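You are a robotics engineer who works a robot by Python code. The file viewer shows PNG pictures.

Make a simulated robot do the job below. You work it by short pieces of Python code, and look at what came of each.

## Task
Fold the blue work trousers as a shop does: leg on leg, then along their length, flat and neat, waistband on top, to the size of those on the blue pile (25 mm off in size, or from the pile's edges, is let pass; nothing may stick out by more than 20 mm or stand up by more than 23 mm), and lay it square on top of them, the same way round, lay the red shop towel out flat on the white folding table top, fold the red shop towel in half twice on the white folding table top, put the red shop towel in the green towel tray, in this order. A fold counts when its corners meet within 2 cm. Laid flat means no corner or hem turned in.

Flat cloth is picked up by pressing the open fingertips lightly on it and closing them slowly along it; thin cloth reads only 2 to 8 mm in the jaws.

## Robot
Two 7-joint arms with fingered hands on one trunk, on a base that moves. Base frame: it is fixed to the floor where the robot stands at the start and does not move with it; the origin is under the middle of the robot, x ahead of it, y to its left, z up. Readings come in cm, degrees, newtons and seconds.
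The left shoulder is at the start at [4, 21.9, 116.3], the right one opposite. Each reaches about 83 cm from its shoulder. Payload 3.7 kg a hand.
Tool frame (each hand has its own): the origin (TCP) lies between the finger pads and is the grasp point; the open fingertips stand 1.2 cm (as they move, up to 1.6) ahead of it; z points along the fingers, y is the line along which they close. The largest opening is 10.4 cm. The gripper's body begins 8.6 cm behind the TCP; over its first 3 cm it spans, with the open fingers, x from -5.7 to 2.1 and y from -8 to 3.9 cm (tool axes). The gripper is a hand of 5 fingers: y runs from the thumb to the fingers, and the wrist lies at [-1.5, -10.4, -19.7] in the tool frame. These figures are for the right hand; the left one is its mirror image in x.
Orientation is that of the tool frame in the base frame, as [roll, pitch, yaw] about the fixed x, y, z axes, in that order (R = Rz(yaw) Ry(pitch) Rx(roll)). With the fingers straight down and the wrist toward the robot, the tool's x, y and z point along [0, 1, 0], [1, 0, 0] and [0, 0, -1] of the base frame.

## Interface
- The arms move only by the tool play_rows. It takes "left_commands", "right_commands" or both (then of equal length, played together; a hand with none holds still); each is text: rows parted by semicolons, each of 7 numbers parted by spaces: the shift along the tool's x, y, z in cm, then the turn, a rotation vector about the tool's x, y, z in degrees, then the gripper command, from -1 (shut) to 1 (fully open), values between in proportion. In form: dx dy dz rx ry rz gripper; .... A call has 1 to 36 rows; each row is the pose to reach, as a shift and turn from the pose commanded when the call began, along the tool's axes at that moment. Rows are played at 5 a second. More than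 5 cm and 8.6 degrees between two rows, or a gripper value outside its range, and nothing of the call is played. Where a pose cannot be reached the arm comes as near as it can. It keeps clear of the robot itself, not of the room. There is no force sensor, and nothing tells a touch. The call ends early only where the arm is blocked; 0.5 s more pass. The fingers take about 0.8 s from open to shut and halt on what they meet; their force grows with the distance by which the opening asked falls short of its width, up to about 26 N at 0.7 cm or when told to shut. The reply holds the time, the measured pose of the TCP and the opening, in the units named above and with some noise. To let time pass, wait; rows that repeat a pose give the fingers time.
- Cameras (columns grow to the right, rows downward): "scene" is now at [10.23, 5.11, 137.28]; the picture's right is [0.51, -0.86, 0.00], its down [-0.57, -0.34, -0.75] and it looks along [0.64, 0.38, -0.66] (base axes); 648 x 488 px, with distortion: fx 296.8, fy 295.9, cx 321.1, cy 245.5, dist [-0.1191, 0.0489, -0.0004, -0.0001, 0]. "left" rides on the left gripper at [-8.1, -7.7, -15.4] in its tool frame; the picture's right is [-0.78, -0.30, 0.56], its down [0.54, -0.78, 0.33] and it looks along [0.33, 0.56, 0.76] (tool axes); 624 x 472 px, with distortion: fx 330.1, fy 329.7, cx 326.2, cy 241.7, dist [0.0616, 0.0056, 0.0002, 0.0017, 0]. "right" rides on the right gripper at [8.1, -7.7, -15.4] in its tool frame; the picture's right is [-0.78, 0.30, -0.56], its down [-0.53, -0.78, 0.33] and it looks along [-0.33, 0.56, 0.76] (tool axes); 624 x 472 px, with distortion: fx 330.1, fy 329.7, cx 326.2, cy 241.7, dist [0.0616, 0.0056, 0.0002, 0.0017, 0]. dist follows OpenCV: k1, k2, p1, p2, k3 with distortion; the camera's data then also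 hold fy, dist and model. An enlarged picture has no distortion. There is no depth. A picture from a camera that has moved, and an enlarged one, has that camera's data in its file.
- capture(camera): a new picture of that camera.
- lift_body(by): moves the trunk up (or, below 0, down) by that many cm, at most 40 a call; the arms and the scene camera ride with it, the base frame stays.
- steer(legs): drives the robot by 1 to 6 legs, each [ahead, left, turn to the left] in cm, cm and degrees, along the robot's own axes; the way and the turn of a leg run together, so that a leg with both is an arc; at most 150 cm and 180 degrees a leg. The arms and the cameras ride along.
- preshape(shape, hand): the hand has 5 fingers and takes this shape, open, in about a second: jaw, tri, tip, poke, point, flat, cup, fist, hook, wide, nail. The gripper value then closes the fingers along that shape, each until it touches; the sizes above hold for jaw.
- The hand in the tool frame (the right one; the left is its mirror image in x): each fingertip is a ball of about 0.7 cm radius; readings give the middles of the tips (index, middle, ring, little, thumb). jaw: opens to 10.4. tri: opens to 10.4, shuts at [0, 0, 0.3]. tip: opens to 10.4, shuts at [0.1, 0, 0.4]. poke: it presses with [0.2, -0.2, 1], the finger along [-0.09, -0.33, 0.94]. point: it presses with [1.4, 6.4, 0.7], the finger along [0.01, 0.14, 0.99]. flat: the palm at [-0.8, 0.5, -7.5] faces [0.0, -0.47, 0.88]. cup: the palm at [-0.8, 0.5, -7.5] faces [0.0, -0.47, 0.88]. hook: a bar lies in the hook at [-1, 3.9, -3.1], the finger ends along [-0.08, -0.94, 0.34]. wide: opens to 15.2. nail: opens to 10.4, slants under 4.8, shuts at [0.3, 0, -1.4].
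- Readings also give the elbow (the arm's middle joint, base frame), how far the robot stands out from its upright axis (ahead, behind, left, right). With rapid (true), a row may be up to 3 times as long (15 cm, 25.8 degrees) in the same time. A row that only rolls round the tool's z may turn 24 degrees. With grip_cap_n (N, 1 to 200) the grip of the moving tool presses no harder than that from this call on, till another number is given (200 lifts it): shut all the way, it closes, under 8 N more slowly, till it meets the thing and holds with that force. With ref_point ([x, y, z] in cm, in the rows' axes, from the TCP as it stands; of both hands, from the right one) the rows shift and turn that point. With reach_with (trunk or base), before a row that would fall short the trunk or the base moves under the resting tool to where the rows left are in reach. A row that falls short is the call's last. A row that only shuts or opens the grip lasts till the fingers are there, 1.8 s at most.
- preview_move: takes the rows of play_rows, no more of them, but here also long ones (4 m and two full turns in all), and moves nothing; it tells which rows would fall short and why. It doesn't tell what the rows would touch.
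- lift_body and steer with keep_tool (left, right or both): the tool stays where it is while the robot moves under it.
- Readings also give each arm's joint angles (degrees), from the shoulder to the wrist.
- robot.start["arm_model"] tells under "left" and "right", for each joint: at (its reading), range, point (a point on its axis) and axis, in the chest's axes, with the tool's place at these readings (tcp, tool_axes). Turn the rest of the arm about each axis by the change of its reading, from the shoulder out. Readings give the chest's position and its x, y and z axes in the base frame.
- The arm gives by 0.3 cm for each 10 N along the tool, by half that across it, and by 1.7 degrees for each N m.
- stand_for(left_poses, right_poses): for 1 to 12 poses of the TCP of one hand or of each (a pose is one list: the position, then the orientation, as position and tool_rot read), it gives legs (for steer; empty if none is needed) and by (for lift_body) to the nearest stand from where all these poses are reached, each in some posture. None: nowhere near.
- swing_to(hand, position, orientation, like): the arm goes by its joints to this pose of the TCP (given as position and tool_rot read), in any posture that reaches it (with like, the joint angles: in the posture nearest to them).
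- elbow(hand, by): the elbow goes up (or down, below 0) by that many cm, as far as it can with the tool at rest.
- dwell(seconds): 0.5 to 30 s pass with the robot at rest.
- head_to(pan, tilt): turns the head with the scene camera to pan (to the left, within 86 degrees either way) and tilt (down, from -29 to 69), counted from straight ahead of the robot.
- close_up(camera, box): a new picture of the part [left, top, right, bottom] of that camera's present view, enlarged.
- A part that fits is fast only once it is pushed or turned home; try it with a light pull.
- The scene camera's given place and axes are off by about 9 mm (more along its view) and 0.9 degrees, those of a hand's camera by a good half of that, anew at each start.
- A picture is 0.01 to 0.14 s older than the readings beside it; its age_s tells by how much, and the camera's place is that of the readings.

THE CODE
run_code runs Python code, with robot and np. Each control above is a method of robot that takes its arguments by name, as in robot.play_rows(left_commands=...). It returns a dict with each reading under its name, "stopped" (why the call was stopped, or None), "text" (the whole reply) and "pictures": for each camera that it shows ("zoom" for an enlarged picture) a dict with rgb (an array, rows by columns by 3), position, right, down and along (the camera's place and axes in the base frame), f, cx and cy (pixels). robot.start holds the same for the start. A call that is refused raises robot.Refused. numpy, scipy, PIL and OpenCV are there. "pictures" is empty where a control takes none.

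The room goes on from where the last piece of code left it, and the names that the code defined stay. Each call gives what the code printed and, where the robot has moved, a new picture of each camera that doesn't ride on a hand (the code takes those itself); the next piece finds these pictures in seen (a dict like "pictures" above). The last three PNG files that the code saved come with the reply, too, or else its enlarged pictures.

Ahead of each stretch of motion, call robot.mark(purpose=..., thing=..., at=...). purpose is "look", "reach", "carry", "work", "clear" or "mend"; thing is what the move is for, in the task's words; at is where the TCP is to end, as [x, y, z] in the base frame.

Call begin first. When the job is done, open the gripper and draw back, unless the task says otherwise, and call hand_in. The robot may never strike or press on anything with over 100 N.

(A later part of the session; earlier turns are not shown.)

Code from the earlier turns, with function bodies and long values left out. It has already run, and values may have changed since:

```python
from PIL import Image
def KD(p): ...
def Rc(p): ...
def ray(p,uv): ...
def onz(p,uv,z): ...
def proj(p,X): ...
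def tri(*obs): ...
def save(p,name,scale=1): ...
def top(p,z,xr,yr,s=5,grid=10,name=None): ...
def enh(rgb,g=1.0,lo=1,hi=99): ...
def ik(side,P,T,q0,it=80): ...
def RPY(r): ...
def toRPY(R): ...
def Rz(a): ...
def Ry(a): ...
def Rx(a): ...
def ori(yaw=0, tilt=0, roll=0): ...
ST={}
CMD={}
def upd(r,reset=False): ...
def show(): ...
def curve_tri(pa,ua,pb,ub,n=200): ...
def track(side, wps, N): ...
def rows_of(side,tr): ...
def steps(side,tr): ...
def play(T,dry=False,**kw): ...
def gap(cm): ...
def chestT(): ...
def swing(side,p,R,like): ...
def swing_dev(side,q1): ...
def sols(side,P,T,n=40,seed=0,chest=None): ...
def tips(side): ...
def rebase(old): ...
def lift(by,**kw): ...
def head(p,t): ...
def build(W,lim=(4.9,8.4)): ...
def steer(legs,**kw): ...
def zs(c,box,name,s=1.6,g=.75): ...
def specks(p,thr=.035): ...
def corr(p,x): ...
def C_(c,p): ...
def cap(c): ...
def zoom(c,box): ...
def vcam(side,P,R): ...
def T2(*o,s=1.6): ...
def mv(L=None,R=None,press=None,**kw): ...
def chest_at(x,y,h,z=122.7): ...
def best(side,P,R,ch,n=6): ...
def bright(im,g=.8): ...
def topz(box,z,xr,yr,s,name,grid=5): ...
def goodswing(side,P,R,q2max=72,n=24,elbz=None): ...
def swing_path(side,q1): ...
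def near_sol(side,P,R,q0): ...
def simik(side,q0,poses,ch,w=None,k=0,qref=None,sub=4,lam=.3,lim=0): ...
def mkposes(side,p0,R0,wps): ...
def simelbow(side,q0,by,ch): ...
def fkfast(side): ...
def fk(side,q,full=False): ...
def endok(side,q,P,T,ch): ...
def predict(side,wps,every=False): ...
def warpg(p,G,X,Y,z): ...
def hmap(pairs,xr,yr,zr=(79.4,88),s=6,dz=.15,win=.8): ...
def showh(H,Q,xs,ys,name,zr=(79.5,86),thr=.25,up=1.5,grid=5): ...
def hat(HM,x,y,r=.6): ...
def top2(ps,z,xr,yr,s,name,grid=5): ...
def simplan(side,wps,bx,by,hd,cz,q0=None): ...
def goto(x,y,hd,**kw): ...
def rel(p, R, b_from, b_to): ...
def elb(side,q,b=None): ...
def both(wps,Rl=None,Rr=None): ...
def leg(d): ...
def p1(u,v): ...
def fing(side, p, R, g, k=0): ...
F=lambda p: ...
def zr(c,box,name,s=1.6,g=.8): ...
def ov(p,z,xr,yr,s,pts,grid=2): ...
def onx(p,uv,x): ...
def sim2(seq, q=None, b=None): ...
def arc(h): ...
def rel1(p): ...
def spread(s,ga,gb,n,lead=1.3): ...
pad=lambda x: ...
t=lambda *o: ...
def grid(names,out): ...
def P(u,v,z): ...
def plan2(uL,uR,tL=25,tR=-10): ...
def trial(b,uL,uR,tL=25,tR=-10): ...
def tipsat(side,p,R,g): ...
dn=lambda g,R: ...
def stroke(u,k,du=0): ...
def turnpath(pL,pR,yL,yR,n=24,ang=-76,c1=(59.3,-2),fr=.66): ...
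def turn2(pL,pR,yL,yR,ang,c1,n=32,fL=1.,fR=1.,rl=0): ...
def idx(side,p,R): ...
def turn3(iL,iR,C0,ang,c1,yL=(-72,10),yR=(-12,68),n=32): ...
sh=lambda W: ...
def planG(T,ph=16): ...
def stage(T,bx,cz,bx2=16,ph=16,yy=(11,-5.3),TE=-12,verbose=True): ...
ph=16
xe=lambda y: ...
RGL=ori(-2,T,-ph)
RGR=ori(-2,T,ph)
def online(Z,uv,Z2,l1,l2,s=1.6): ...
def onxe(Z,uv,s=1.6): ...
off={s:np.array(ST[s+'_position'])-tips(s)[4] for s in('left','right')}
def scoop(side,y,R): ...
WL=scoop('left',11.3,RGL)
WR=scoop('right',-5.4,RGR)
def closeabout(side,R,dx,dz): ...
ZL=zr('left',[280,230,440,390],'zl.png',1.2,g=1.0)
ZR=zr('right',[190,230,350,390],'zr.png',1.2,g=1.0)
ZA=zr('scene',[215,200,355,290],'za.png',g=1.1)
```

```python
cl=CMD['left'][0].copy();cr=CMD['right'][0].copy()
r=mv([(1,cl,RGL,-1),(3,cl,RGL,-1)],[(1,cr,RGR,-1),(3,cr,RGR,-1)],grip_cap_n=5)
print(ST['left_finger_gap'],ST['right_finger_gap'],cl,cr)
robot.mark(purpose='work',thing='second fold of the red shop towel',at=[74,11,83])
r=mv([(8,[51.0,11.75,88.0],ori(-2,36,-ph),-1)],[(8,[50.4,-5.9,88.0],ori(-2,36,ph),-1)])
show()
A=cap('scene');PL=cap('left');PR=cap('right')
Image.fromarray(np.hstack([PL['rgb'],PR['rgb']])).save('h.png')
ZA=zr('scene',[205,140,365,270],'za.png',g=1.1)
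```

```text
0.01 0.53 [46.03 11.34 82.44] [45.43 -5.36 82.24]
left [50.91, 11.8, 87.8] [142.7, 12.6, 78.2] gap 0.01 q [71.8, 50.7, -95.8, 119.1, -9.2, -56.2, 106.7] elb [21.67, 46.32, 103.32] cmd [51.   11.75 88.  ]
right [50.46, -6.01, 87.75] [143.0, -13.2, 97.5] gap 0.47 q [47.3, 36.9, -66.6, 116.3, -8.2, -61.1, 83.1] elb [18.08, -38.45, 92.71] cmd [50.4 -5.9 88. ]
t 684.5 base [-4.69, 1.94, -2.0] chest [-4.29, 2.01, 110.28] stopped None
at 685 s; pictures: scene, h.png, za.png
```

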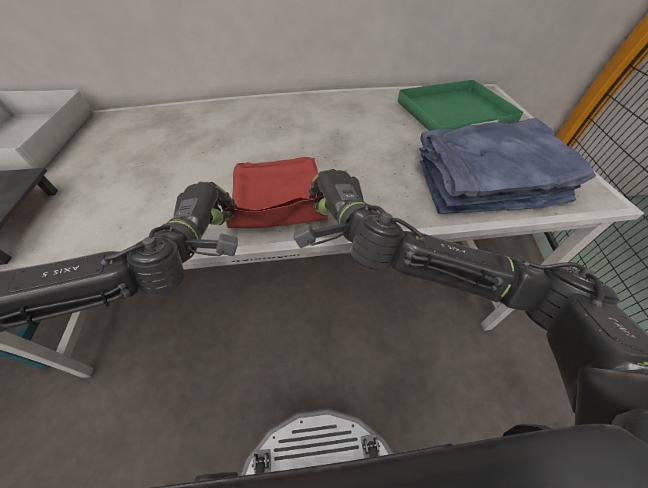

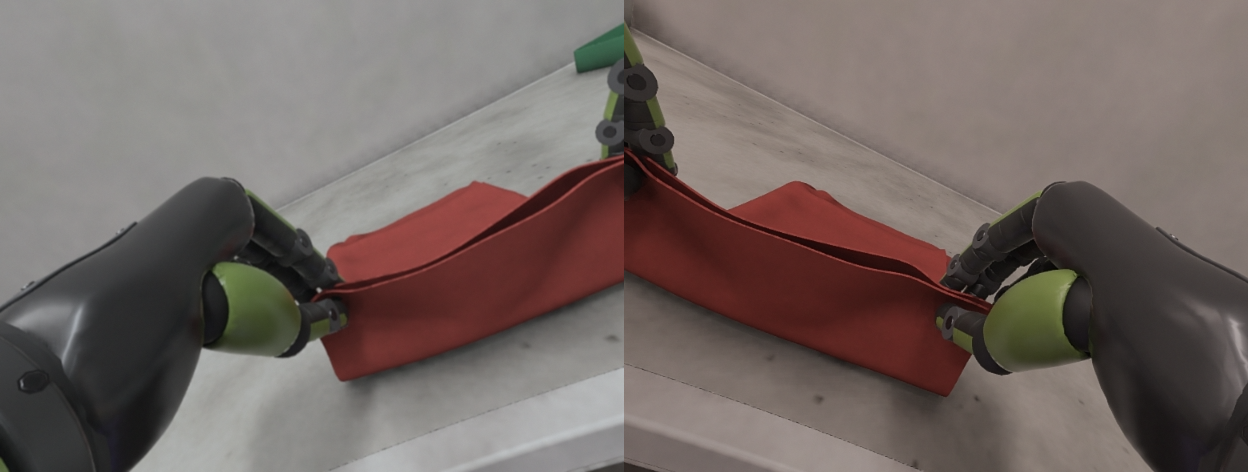

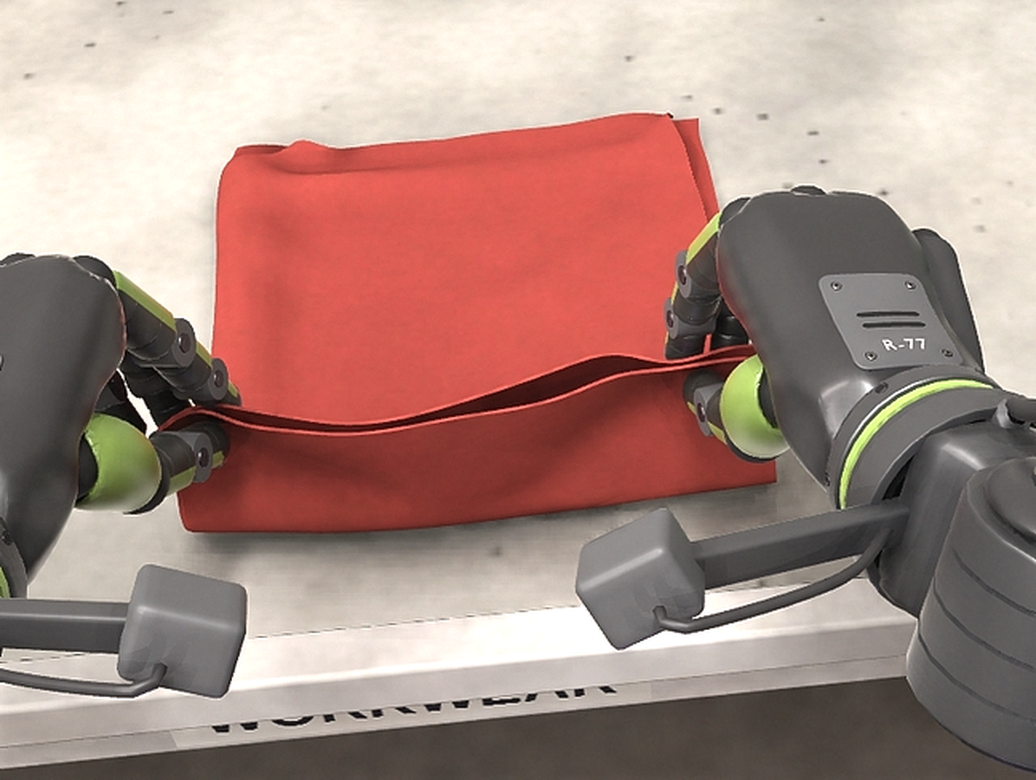

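```python
W=lambda x,y,s:[(6,[x,y,90.2],ori(-2,14,s*ph),-1)]
r=mv(W(53.0,11.85,-1),W(52.4,-6.1,1))
r=steer([[14,.3,0]])
show()
A=cap('scene');PL=cap('left');PR=cap('right')
Image.fromarray(np.hstack([PL['rgb'],PR['rgb']])).save('h.png')
ZA=zr('scene',[205,140,365,270],'za.png',g=1.1)
im=top(SBF if 'SBF' in globals() else A,80.2,(50,82),(-16,20),20,2,'t.png')
```

```text
left [67.01, 11.61, 90.33] [165.7, 15.5, 84.2] gap 0.01 q [89.9, 46.6, -97.9, 109.0, 39.2, -51.5, 86.7] elb [38.02, 44.17, 110.05] cmd [66.86 11.73 90.31]
right [66.31, -6.31, 90.24] [165.4, -15.6, 91.9] gap 0.47 q [62.0, 32.9, -62.5, 106.7, 30.2, -70.7, 69.7] elb [36.84, -37.16, 97.94] cmd [66.14 -6.24 90.28]
t 688.5 base [9.33, 1.54, -1.9] chest [9.71, 1.63, 110.19] stopped None
at 689 s; pictures: scene, h.png, za.png, t.png
```

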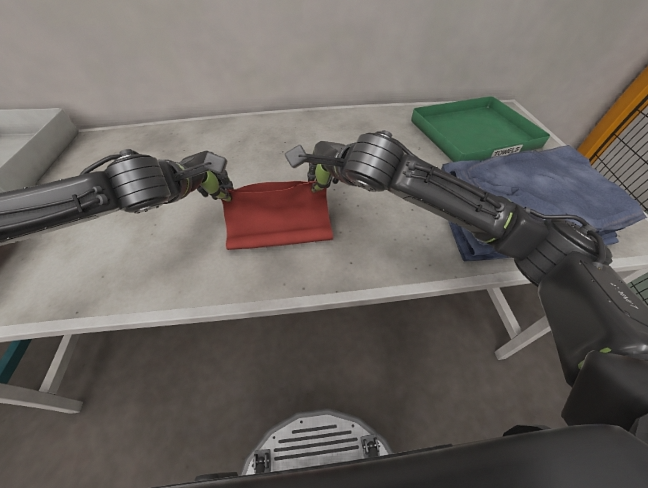

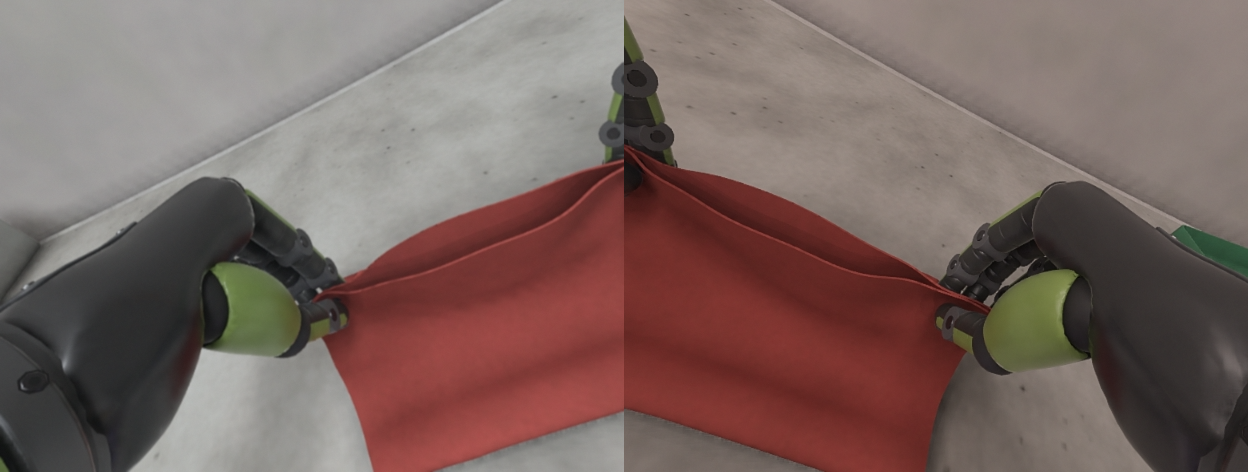

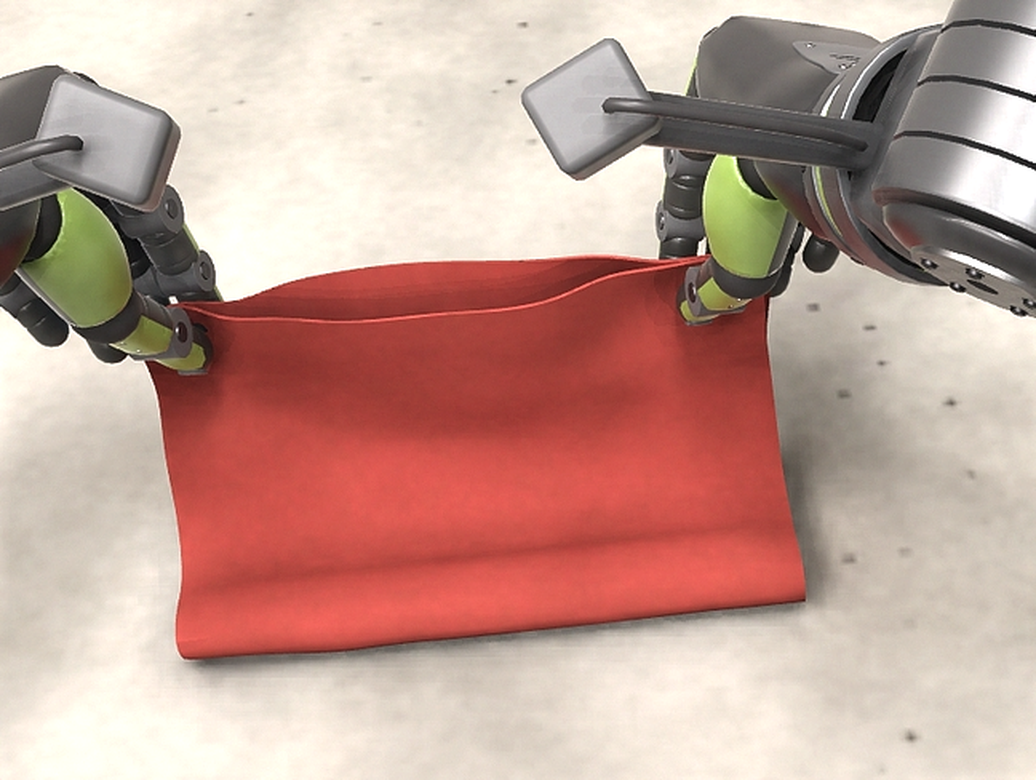

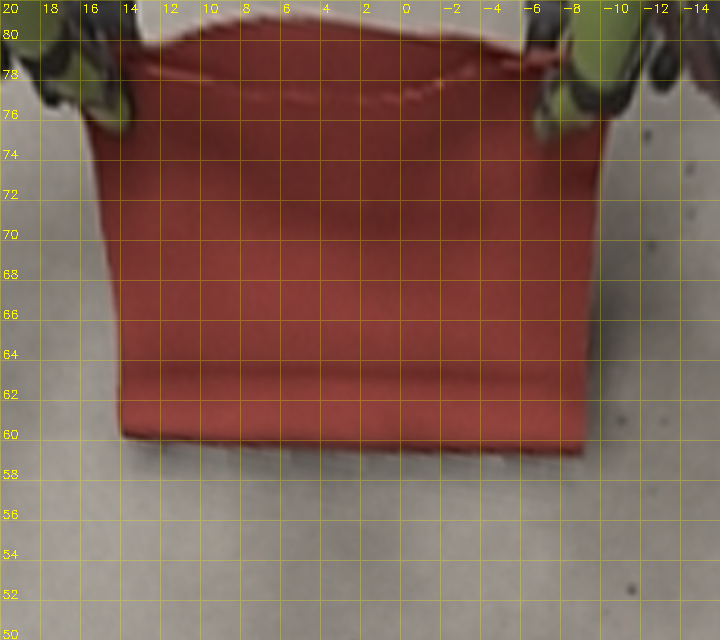

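```python
W=lambda x,y,s:[(4,[x-3.2,y,87.0],ori(-2,2,s*ph),-1),(9,[x,y,83.3],ori(-2,-14,s*ph),-1)]
WL=W(73.1,11.7,-1);WR=W(72.7,-6.55,1)
sim2([('arm',WL,WR)])
r=mv(WL,WR)
show();print(tips('left').round(1),tips('right').round(1))
A=cap('scene');PL=cap('left');PR=cap('right')
ZL=zr('left',[270,170,510,410],'zl.png',1.4,g=1.0)
ZR=zr('right',[120,170,360,410],'zr.png',1.4,g=1.0)
ZA=zr('scene',[205,160,355,260],'za.png',g=1.1)
```

```text
left 0.0 37 [ 87  28 -98  64  88 -54  45] q2max 46.0 elb [ 43.6  35.2 108.6]
right 0.0 39 [ 70  16 -62  60  58 -72  45] q2max 32.0 elb [ 42.  -28.8 100.5]
left [73.08, 11.58, 83.29] [-165.6, 15.7, 91.6] gap 0.01 q [87.9, 27.6, -99.2, 64.6, 88.1, -52.9, 45.6] elb [43.68, 35.27, 108.74] cmd [73.1 11.7 83.3]
right [72.7, -6.45, 83.21] [-165.4, -15.4, 83.9] gap 0.47 q [69.9, 16.0, -62.1, 60.3, 57.9, -71.6, 44.7] elb [41.84, -28.43, 100.73] cmd [72.7  -6.55 83.3 ]
t 691.2 base [9.33, 1.54, -1.9] chest [9.81, 1.75, 110.3] stopped None
[[73.4 10.8 83. ]
 [73.1 12.5 82.4]
 [72.9 14.4 82.6]
 [73.4 16.  83.2]
 [72.1 11.5 83.1]] [[ 73.4  -5.9  82.9]
 [ 73.4  -7.4  82.3]
 [ 72.7  -9.2  82.4]
 [ 73.2 -10.8  83. ]
 [ 72.   -6.2  83.2]]
at 691 s; pictures: scene, zl.png, zr.png, za.png
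```

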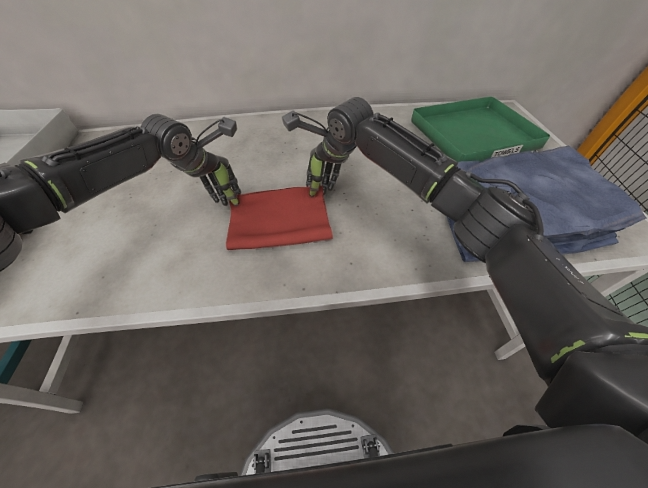

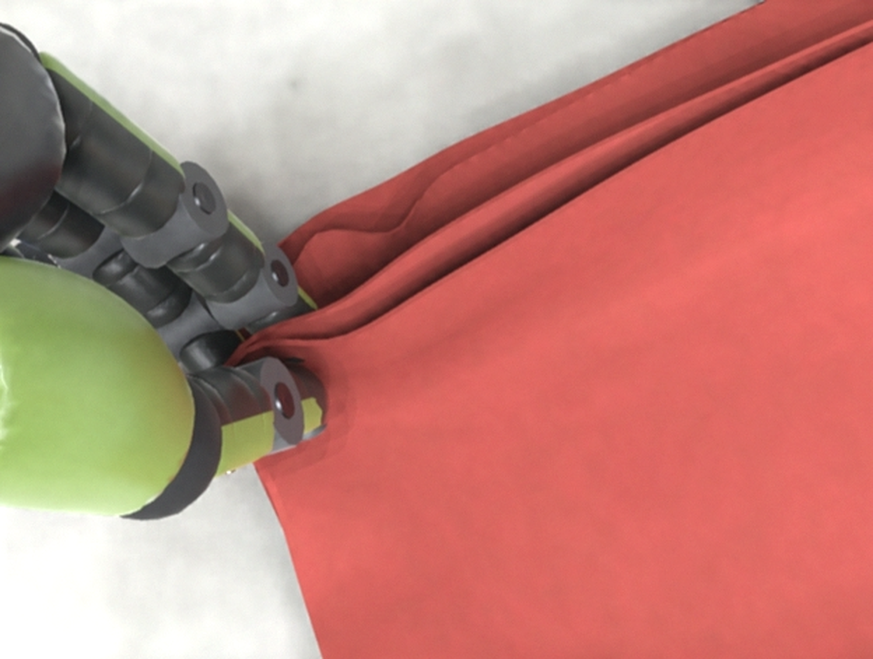

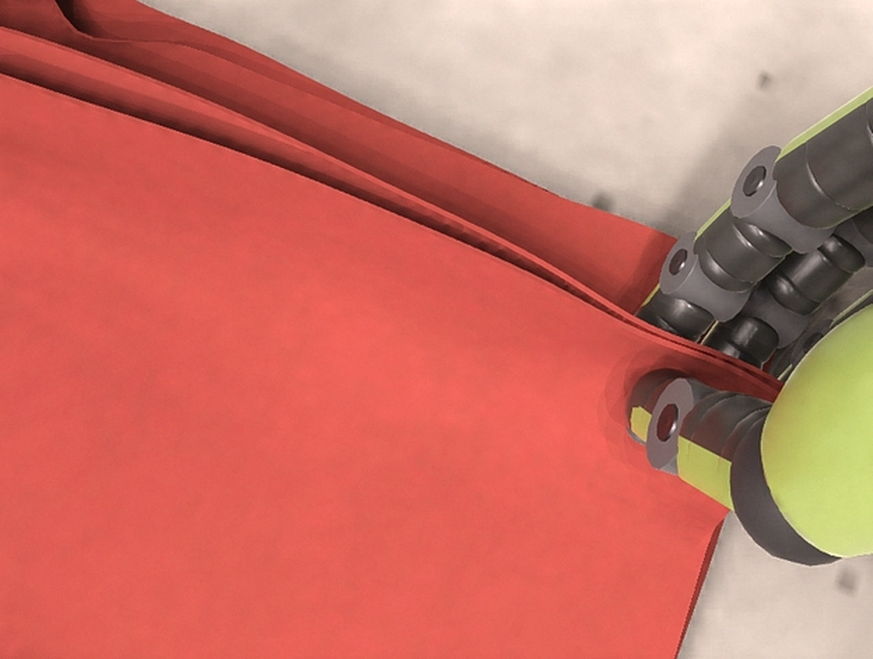

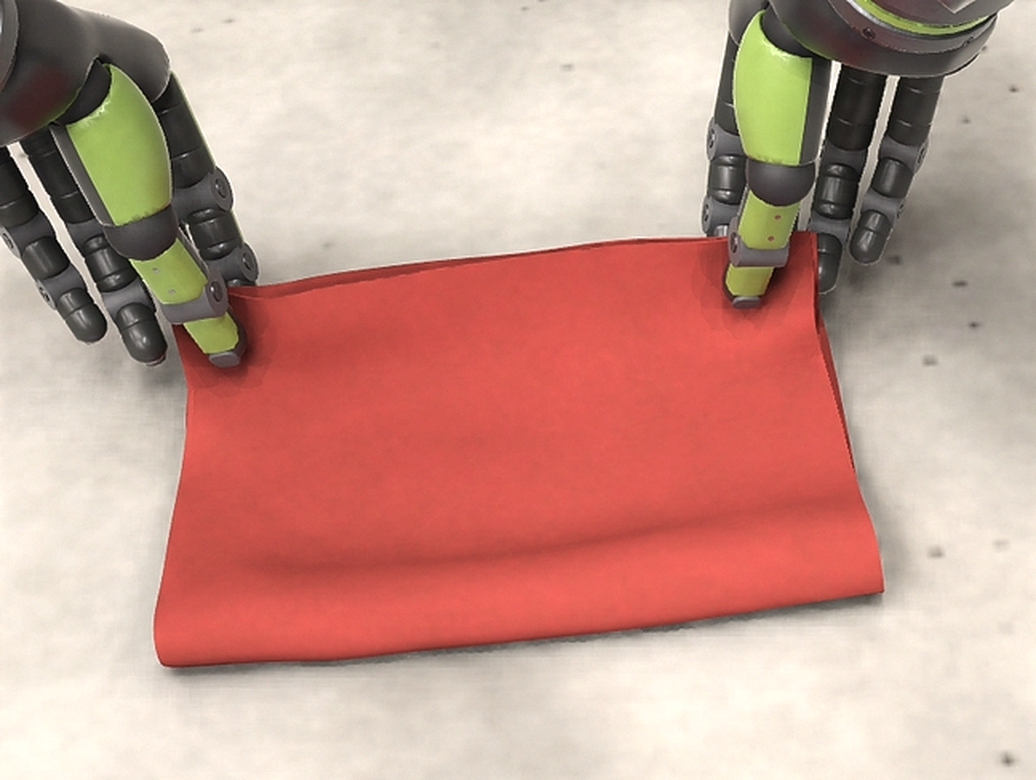

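```python
f4=lambda Z,u,v,z:onz(Z,(u/1.4,v/1.4),z).round(1)
print('low edge L',[f4(ZL,u,v,80.2) for u,v in((300,228),(470,138),(750,5))],'R',[f4(ZR,u,v,80.4) for u,v in((670,235),(540,186),(330,92))])
sc=lambda p:(p[0]*1.6/1.4,p[1]*1.6/1.4)
print('top edge L',[online(ZL,sc(p),ZA,(240,297),(560,250)) for p in((330,338),(500,243),(800,80))])
print('top edge R',[online(ZR,sc(p),ZA,(560,250),(810,233)) for p in((770,392),(620,318),(400,212))])
print('spine',[onz(ZA,(u/1.6,v/1.6),80.8).round(1) for u,v in((165,664),(520,640),(882,590))])
print('corner R top',onz(ZA,(816/1.6,233/1.6),84.3))
im=np.hstack([ov(PL,80.3,(56,82),(-2,18),24,[]),ov(PR,80.3,(56,82),(-14,6),24,[])]);Image.fromarray(im).save('o.png')
```

```text
low edge L [array([76.1, 10.1, 80.2]), array([76.2,  5.4, 80.2]), array([76. , -1.8, 80.2])] R [array([76.2, -5.6, 80.4]), array([76. , -2.2, 80.4]), array([76.1,  3.1, 80.4])]
top edge L [array([72.5 , 10.17, 84.2 ]), array([72.73,  6.42, 84.17]), array([73.01,  0.16, 84.2 ])]
top edge R [array([72.75, -8.1 , 84.  ]), array([72.97, -4.72, 84.01]), array([73.21, -0.02, 84.07])]
spine [array([59.8, 13.5, 80.8]), array([59. ,  2.6, 80.8]), array([59.1, -9. , 80.8])]
corner R top [72.32 -9.02 84.3 ]
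at 691 s; pictures: o.png
```

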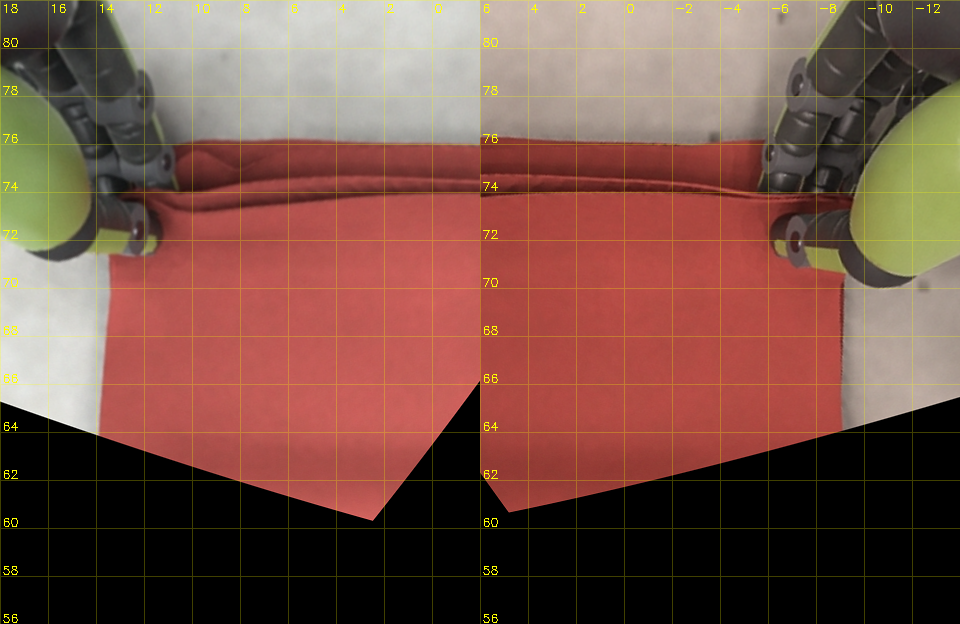

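```python
def W(x,y,z,s):
    R=ori(-2,-14,s*ph);R2=ori(-2,-8,s*ph)
    return [(4,[x,y,z],R,-1),(5,[x+.1,y,z],R,-1),(7,[x+1.5,y,z-.1],R2,gap(3.0)),(10,[x+3.4,y,z+.3],R2,gap(3.5)),(16,[x+3.0,y-s*2,z+8],ori(-2,4,s*ph),gap(3.5))]
WL=W(74.2,11.6,83.15,-1);WR=W(73.85,-6.5,82.95,1)
sim2([('arm',WL,WR)])
r=mv(WL[:2],WR[:2])
robot.mark(purpose='clear',thing='red shop towel',at=[77,13.6,91])
sh=lambda W,k:[(w[0]-k,)+tuple(w[1:]) for w in W]
r=mv(sh(WL[2:],5),sh(WR[2:],5),grip_cap_n=200)
show()
A=cap('scene');PL=cap('left');PR=cap('right')
Image.fromarray(np.hstack([PL['rgb'],PR['rgb']])).save('h.png')
ZA=zr('scene',[205,160,355,260],'za.png',g=1.1)
im=np.hstack([ov(PL,80.8,(56,82),(-2,18),24,[]),ov(PR,80.8,(56,82),(-14,6),24,[])]);Image.fromarray(im).save('o.png')
```

```text
left 0.0 46 [  94   34 -100   73   76  -43   52] q2max 34.0 elb [ 42.2  38.2 112.1]
right 0.0 34 [ 73  21 -61  69  49 -64  48] q2max 21.0 elb [ 41.7 -31.5 102.4]
left [77.31, 13.49, 91.09] [176.2, 15.9, 87.1] gap 3.22 q [93.9, 33.5, -99.1, 72.9, 74.9, -44.6, 53.4] elb [42.3, 38.52, 112.0] cmd [77.2  13.6  91.15]
right [76.86, -8.48, 91.11] [175.9, -15.9, 89.1] gap 3.55 q [72.9, 21.8, -61.0, 70.1, 49.6, -64.3, 47.8] elb [41.3, -31.42, 102.18] cmd [76.85 -8.5  90.95]
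t 696.1 base [9.33, 1.54, -1.9] chest [9.81, 1.75, 110.24] stopped None
at 696 s; pictures: scene, h.png, za.png, o.png
```

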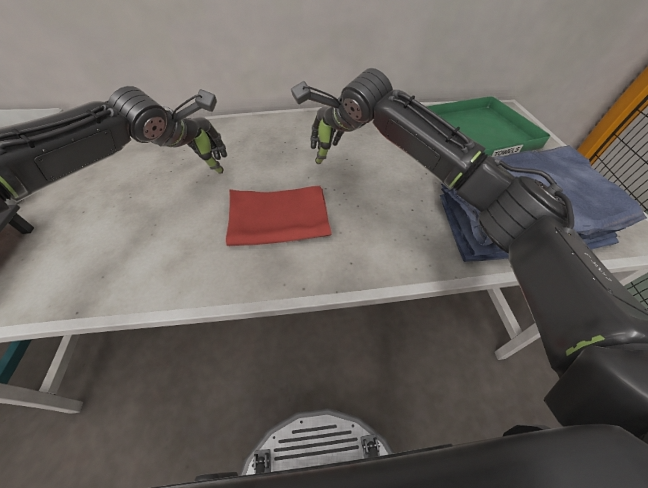

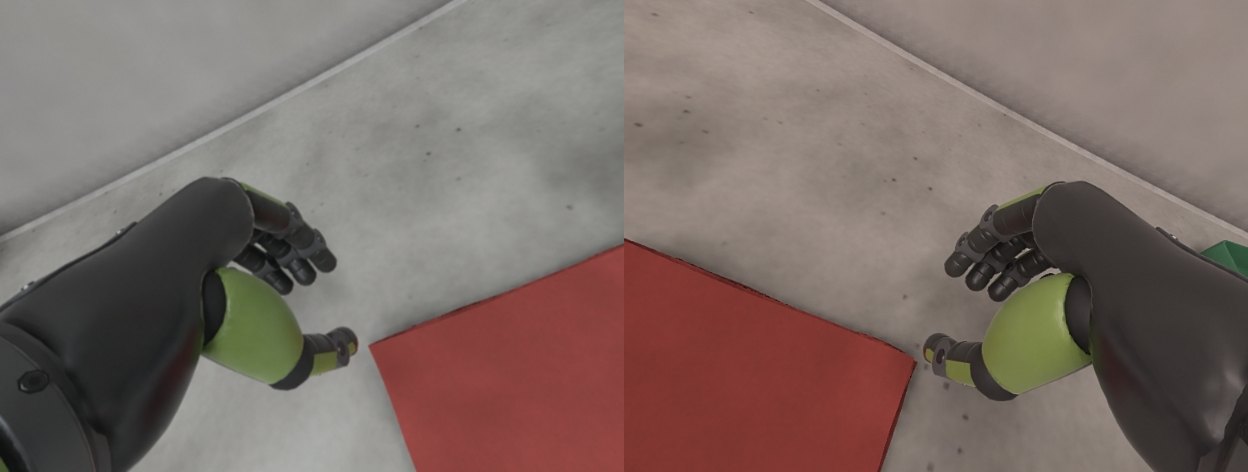

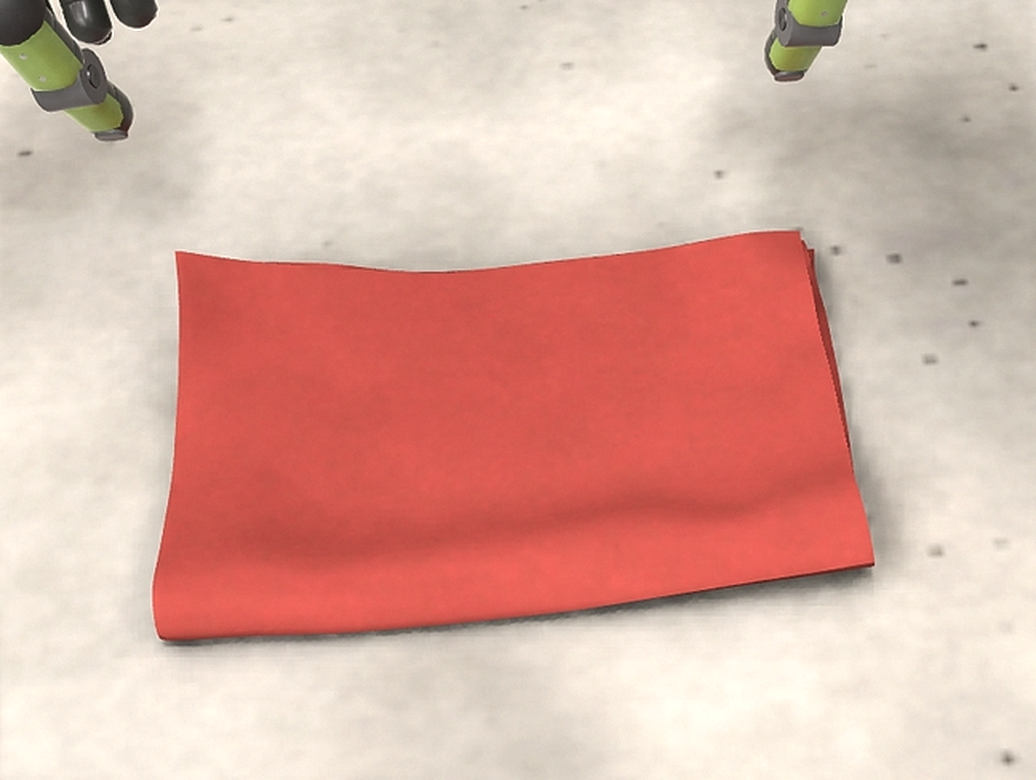

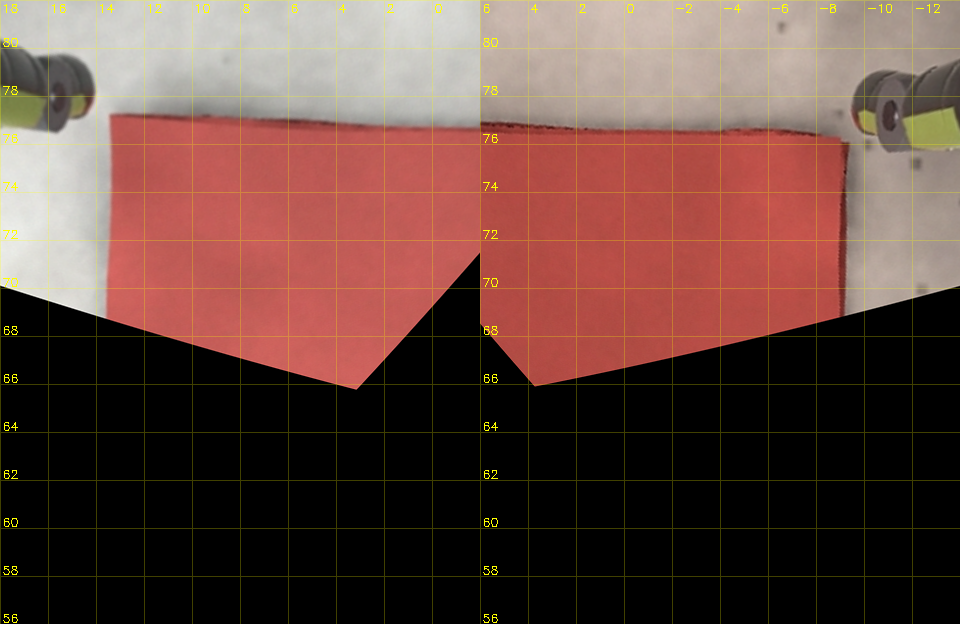

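```python
ZL=zr('left',[345,300,445,400],'zl.png',1.,g=1.1)
ZR=zr('right',[220,310,320,410],'zr.png',1.,g=1.1)
ZA1=zr('scene',[218,180,258,210],'z1.png',1.,g=1.1);ZA2=zr('scene',[300,178,340,208],'z2.png',1.,g=1.1)
grid(['z1.png','z2.png','zl.png','zr.png'],'g.png')
import os
for n in('z1.png','z2.png','zl.png','zr.png'): os.remove(n)
```

```text
at 696 s; pictures: g.png
```

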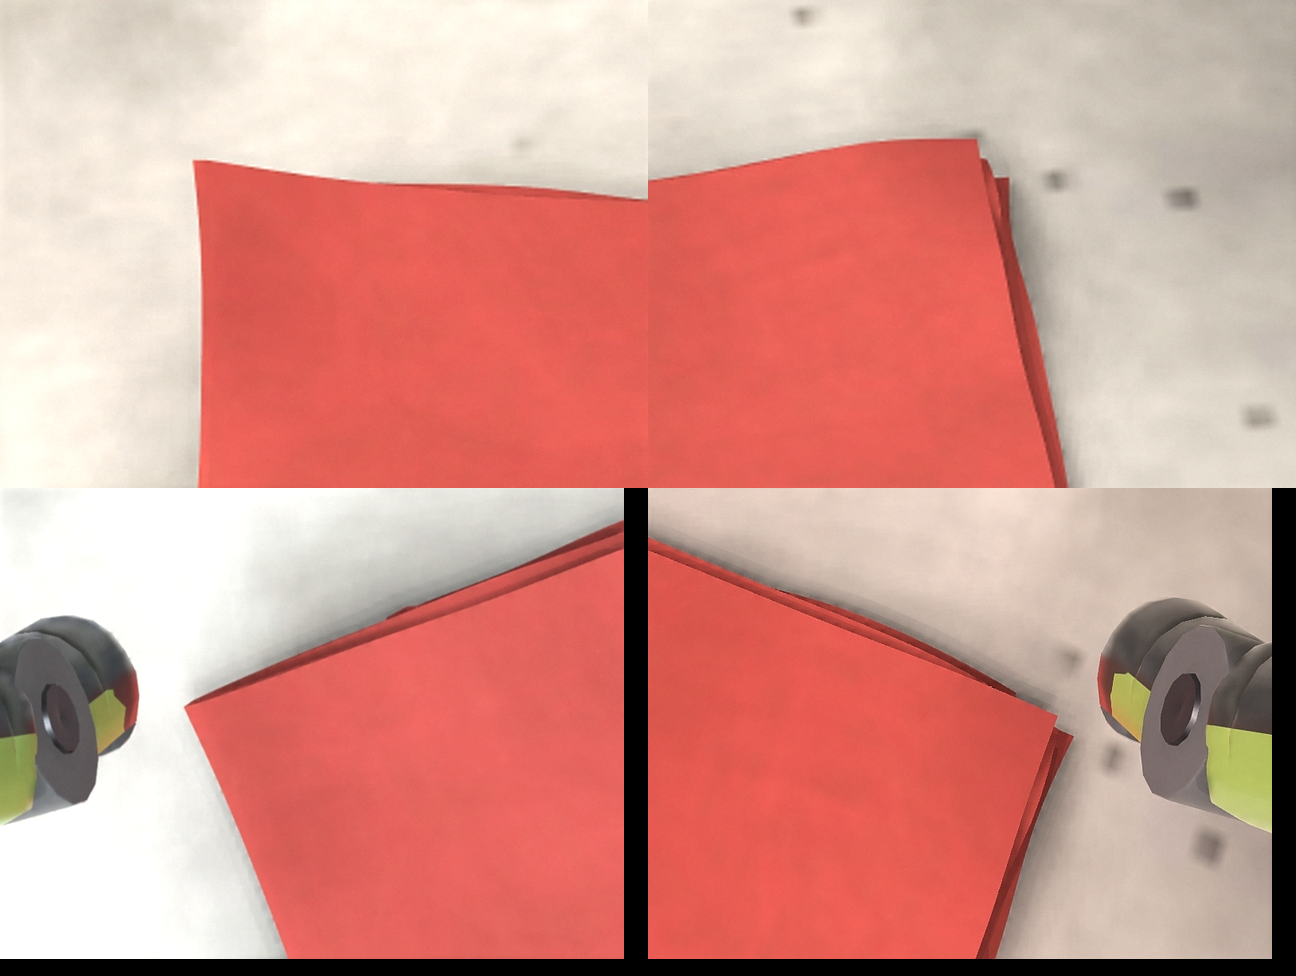

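```python
print('left top',t((ZA1,(193,160)),(ZL,(185,707-488))))
print('A',t((ZA2,(977-648,139)),(ZR,(1057-648,716-488))))
print('A2',t((ZA2,(988-648,160)),(ZR,(1058-648,730-488))))
print('B',t((ZA2,(1010-648,178)),(ZR,(1073-648,737-488))))
ZT=zoom('scene',[395,80,565,185]);save(ZT,'zt.png',1.6)
im=np.hstack([top(A,84.5,(70,115),(-88,-36),11,5),top(A,80.3,(70,115),(-88,-36),11,5)]);Image.fromarray(im).save('t.png')
```

```text
left top (array([76.38, 13.15, 83.15]), [0.0, 0.0])
A (array([76.21, -9.04, 81.02]), [0.01, 0.01])
A2 (array([76.14, -9.21, 80.59]), [0.01, 0.01])
B (array([76.32, -9.61, 79.97]), [0.01, 0.01])
at 696 s; pictures: zt.png, t.png
```

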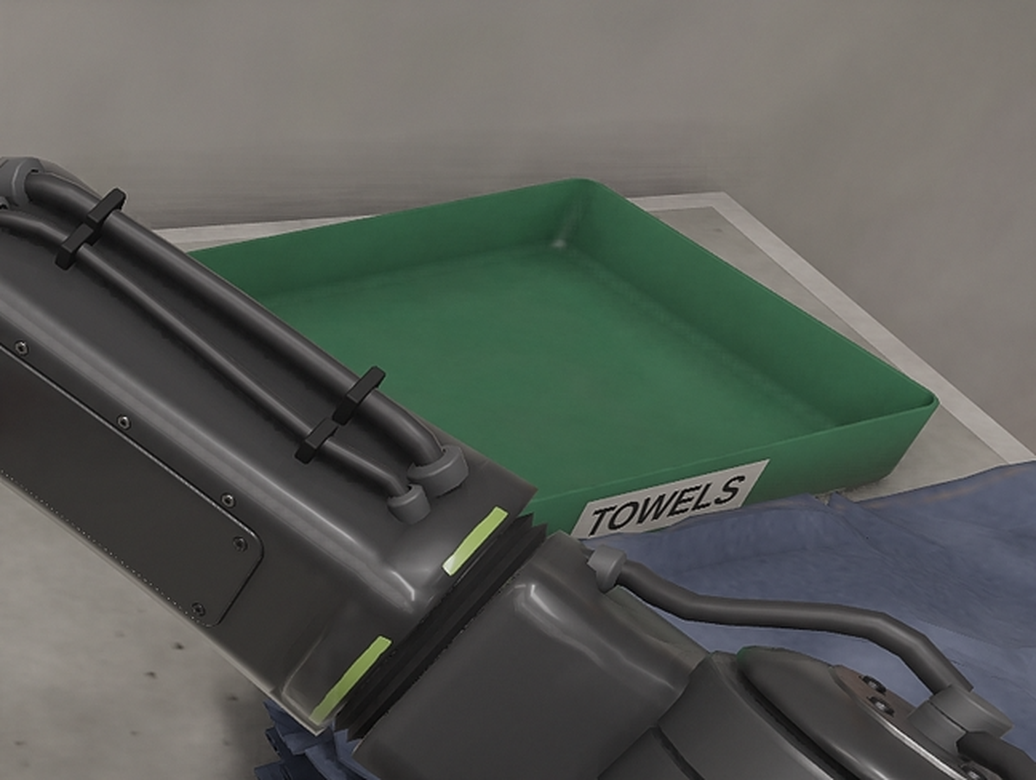

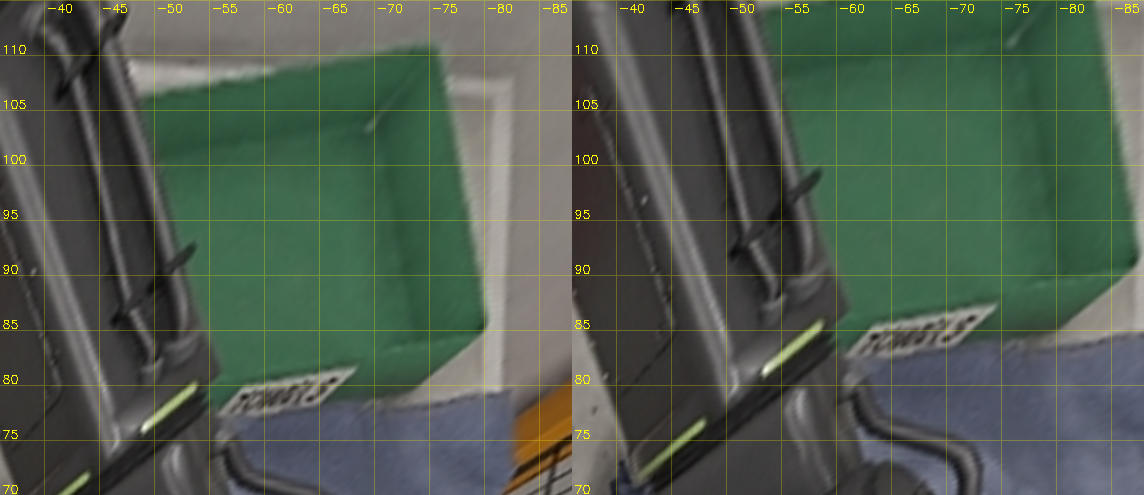

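```python
upd(robot.dwell(seconds=1.0))
RpL=ori(-2,0,-14);RpR=ori(-2,0,14)
pL=np.array([73.9,10.7,81.65]);pR=np.array([73.2,-5.9,81.65])
robot.mark(purpose='work',thing='corners of the folded red shop towel',at=list(pL))
W=lambda p,R:[(5,p+[-.7,0,3.6],R,-1),(8,p+[-.2,0,1.0],R,-1),(10,p,R,-1),(13,p,R,-1)]
r=mv(W(pL,RpL),W(pR,RpR),press=True)
show();print(tips('left').round(2),tips('right').round(2))
ZL=zr('left',[270,200,490,420],'zl.png',1.2,g=1.0)
ZR=zr('right',[140,200,360,420],'zr.png',1.2,g=1.0)
ZA=zr('scene',[205,160,355,260],'za.png',g=1.1)
```

```text
left [73.93, 10.77, 81.86] [179.7, 13.7, 88.1] gap 0.0 q [86.2, 30.5, -102.7, 76.2, 63.0, -42.5, 65.7] elb [42.99, 36.55, 108.12] cmd [73.9  10.7  81.65]
right [73.28, -5.86, 81.83] [179.7, -14.1, 88.2] gap 0.01 q [64.1, 20.4, -64.4, 73.3, 42.5, -62.2, 53.9] elb [39.74, -30.68, 97.88] cmd [73.2  -5.9  81.65]
t 699.8 base [9.33, 1.54, -1.9] chest [9.67, 1.73, 110.55] stopped None
[[74.1   9.99 81.64]
 [73.88 11.94 81.18]
 [74.05 13.4  81.2 ]
 [74.13 15.22 82.02]
 [74.04 10.93 81.68]] [[ 73.66  -5.06  81.67]
 [ 73.48  -6.86  81.28]
 [ 73.1   -8.58  81.13]
 [ 73.32 -10.27  82.03]
 [ 73.37  -5.88  81.7 ]]
at 701 s; pictures: scene, zl.png, zr.png, za.png
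```

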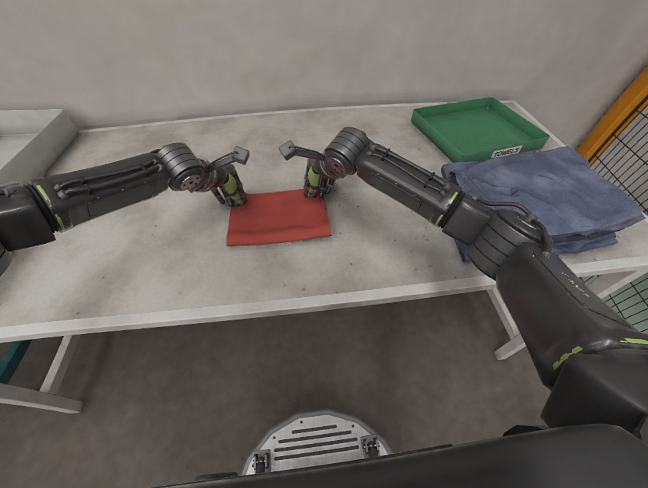

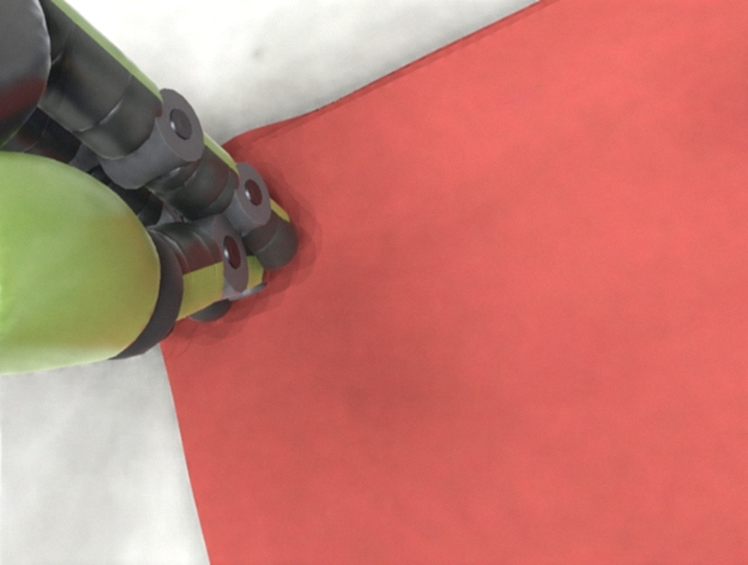

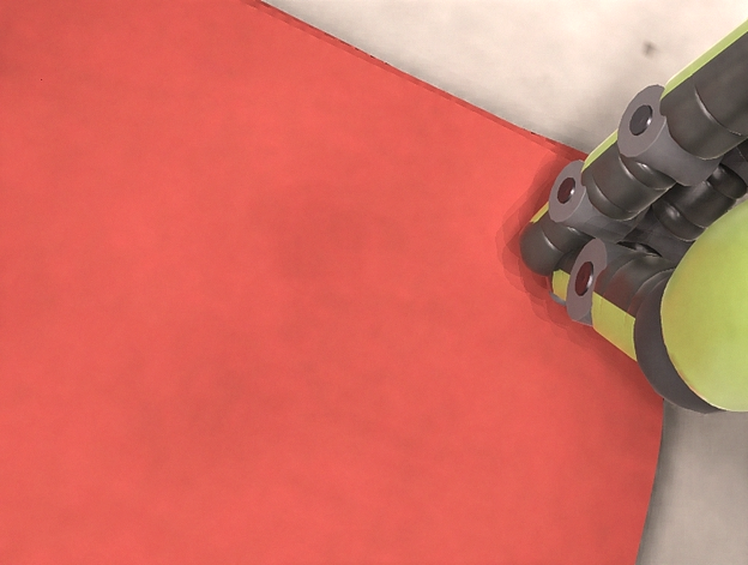

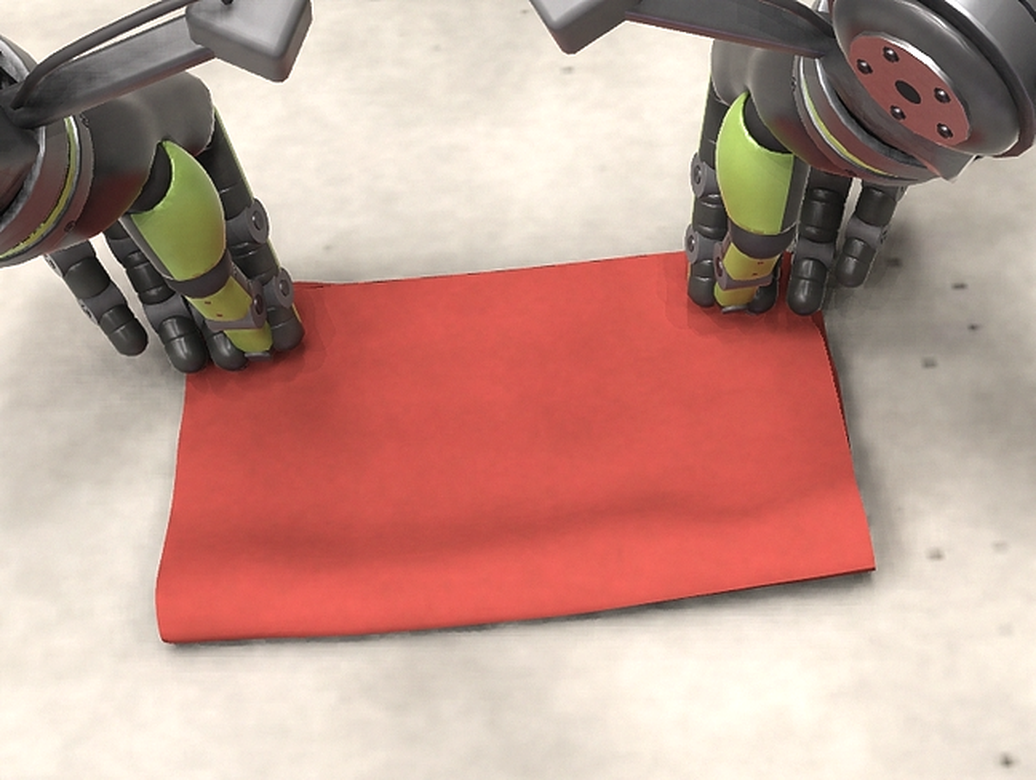

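```python
robot.mark(purpose='clear',thing='folded red shop towel',at=[69,11,87])
W=lambda p,R:[(3,p+[0,0,2.5],R,-1),(7,p+[-1,0,6],R,-1)]
r=mv(W(pL,RpL),W(pR,RpR))
upd(robot.dwell(seconds=1.5))
ZL=zr('left',[300,240,420,360],'zl.png',1.,g=1.1)
ZR=zr('right',[215,240,335,360],'zr.png',1.,g=1.1)
ZA1=zr('scene',[218,180,258,210],'z1.png',1.,g=1.1);ZA2=zr('scene',[300,178,340,208],'z2.png',1.,g=1.1)
grid(['z1.png','z2.png','zl.png','zr.png'],'g.png')
for n in('z1.png','z2.png','zl.png','zr.png'): os.remove(n)
```

```text
at 706 s; pictures: scene, g.png
```

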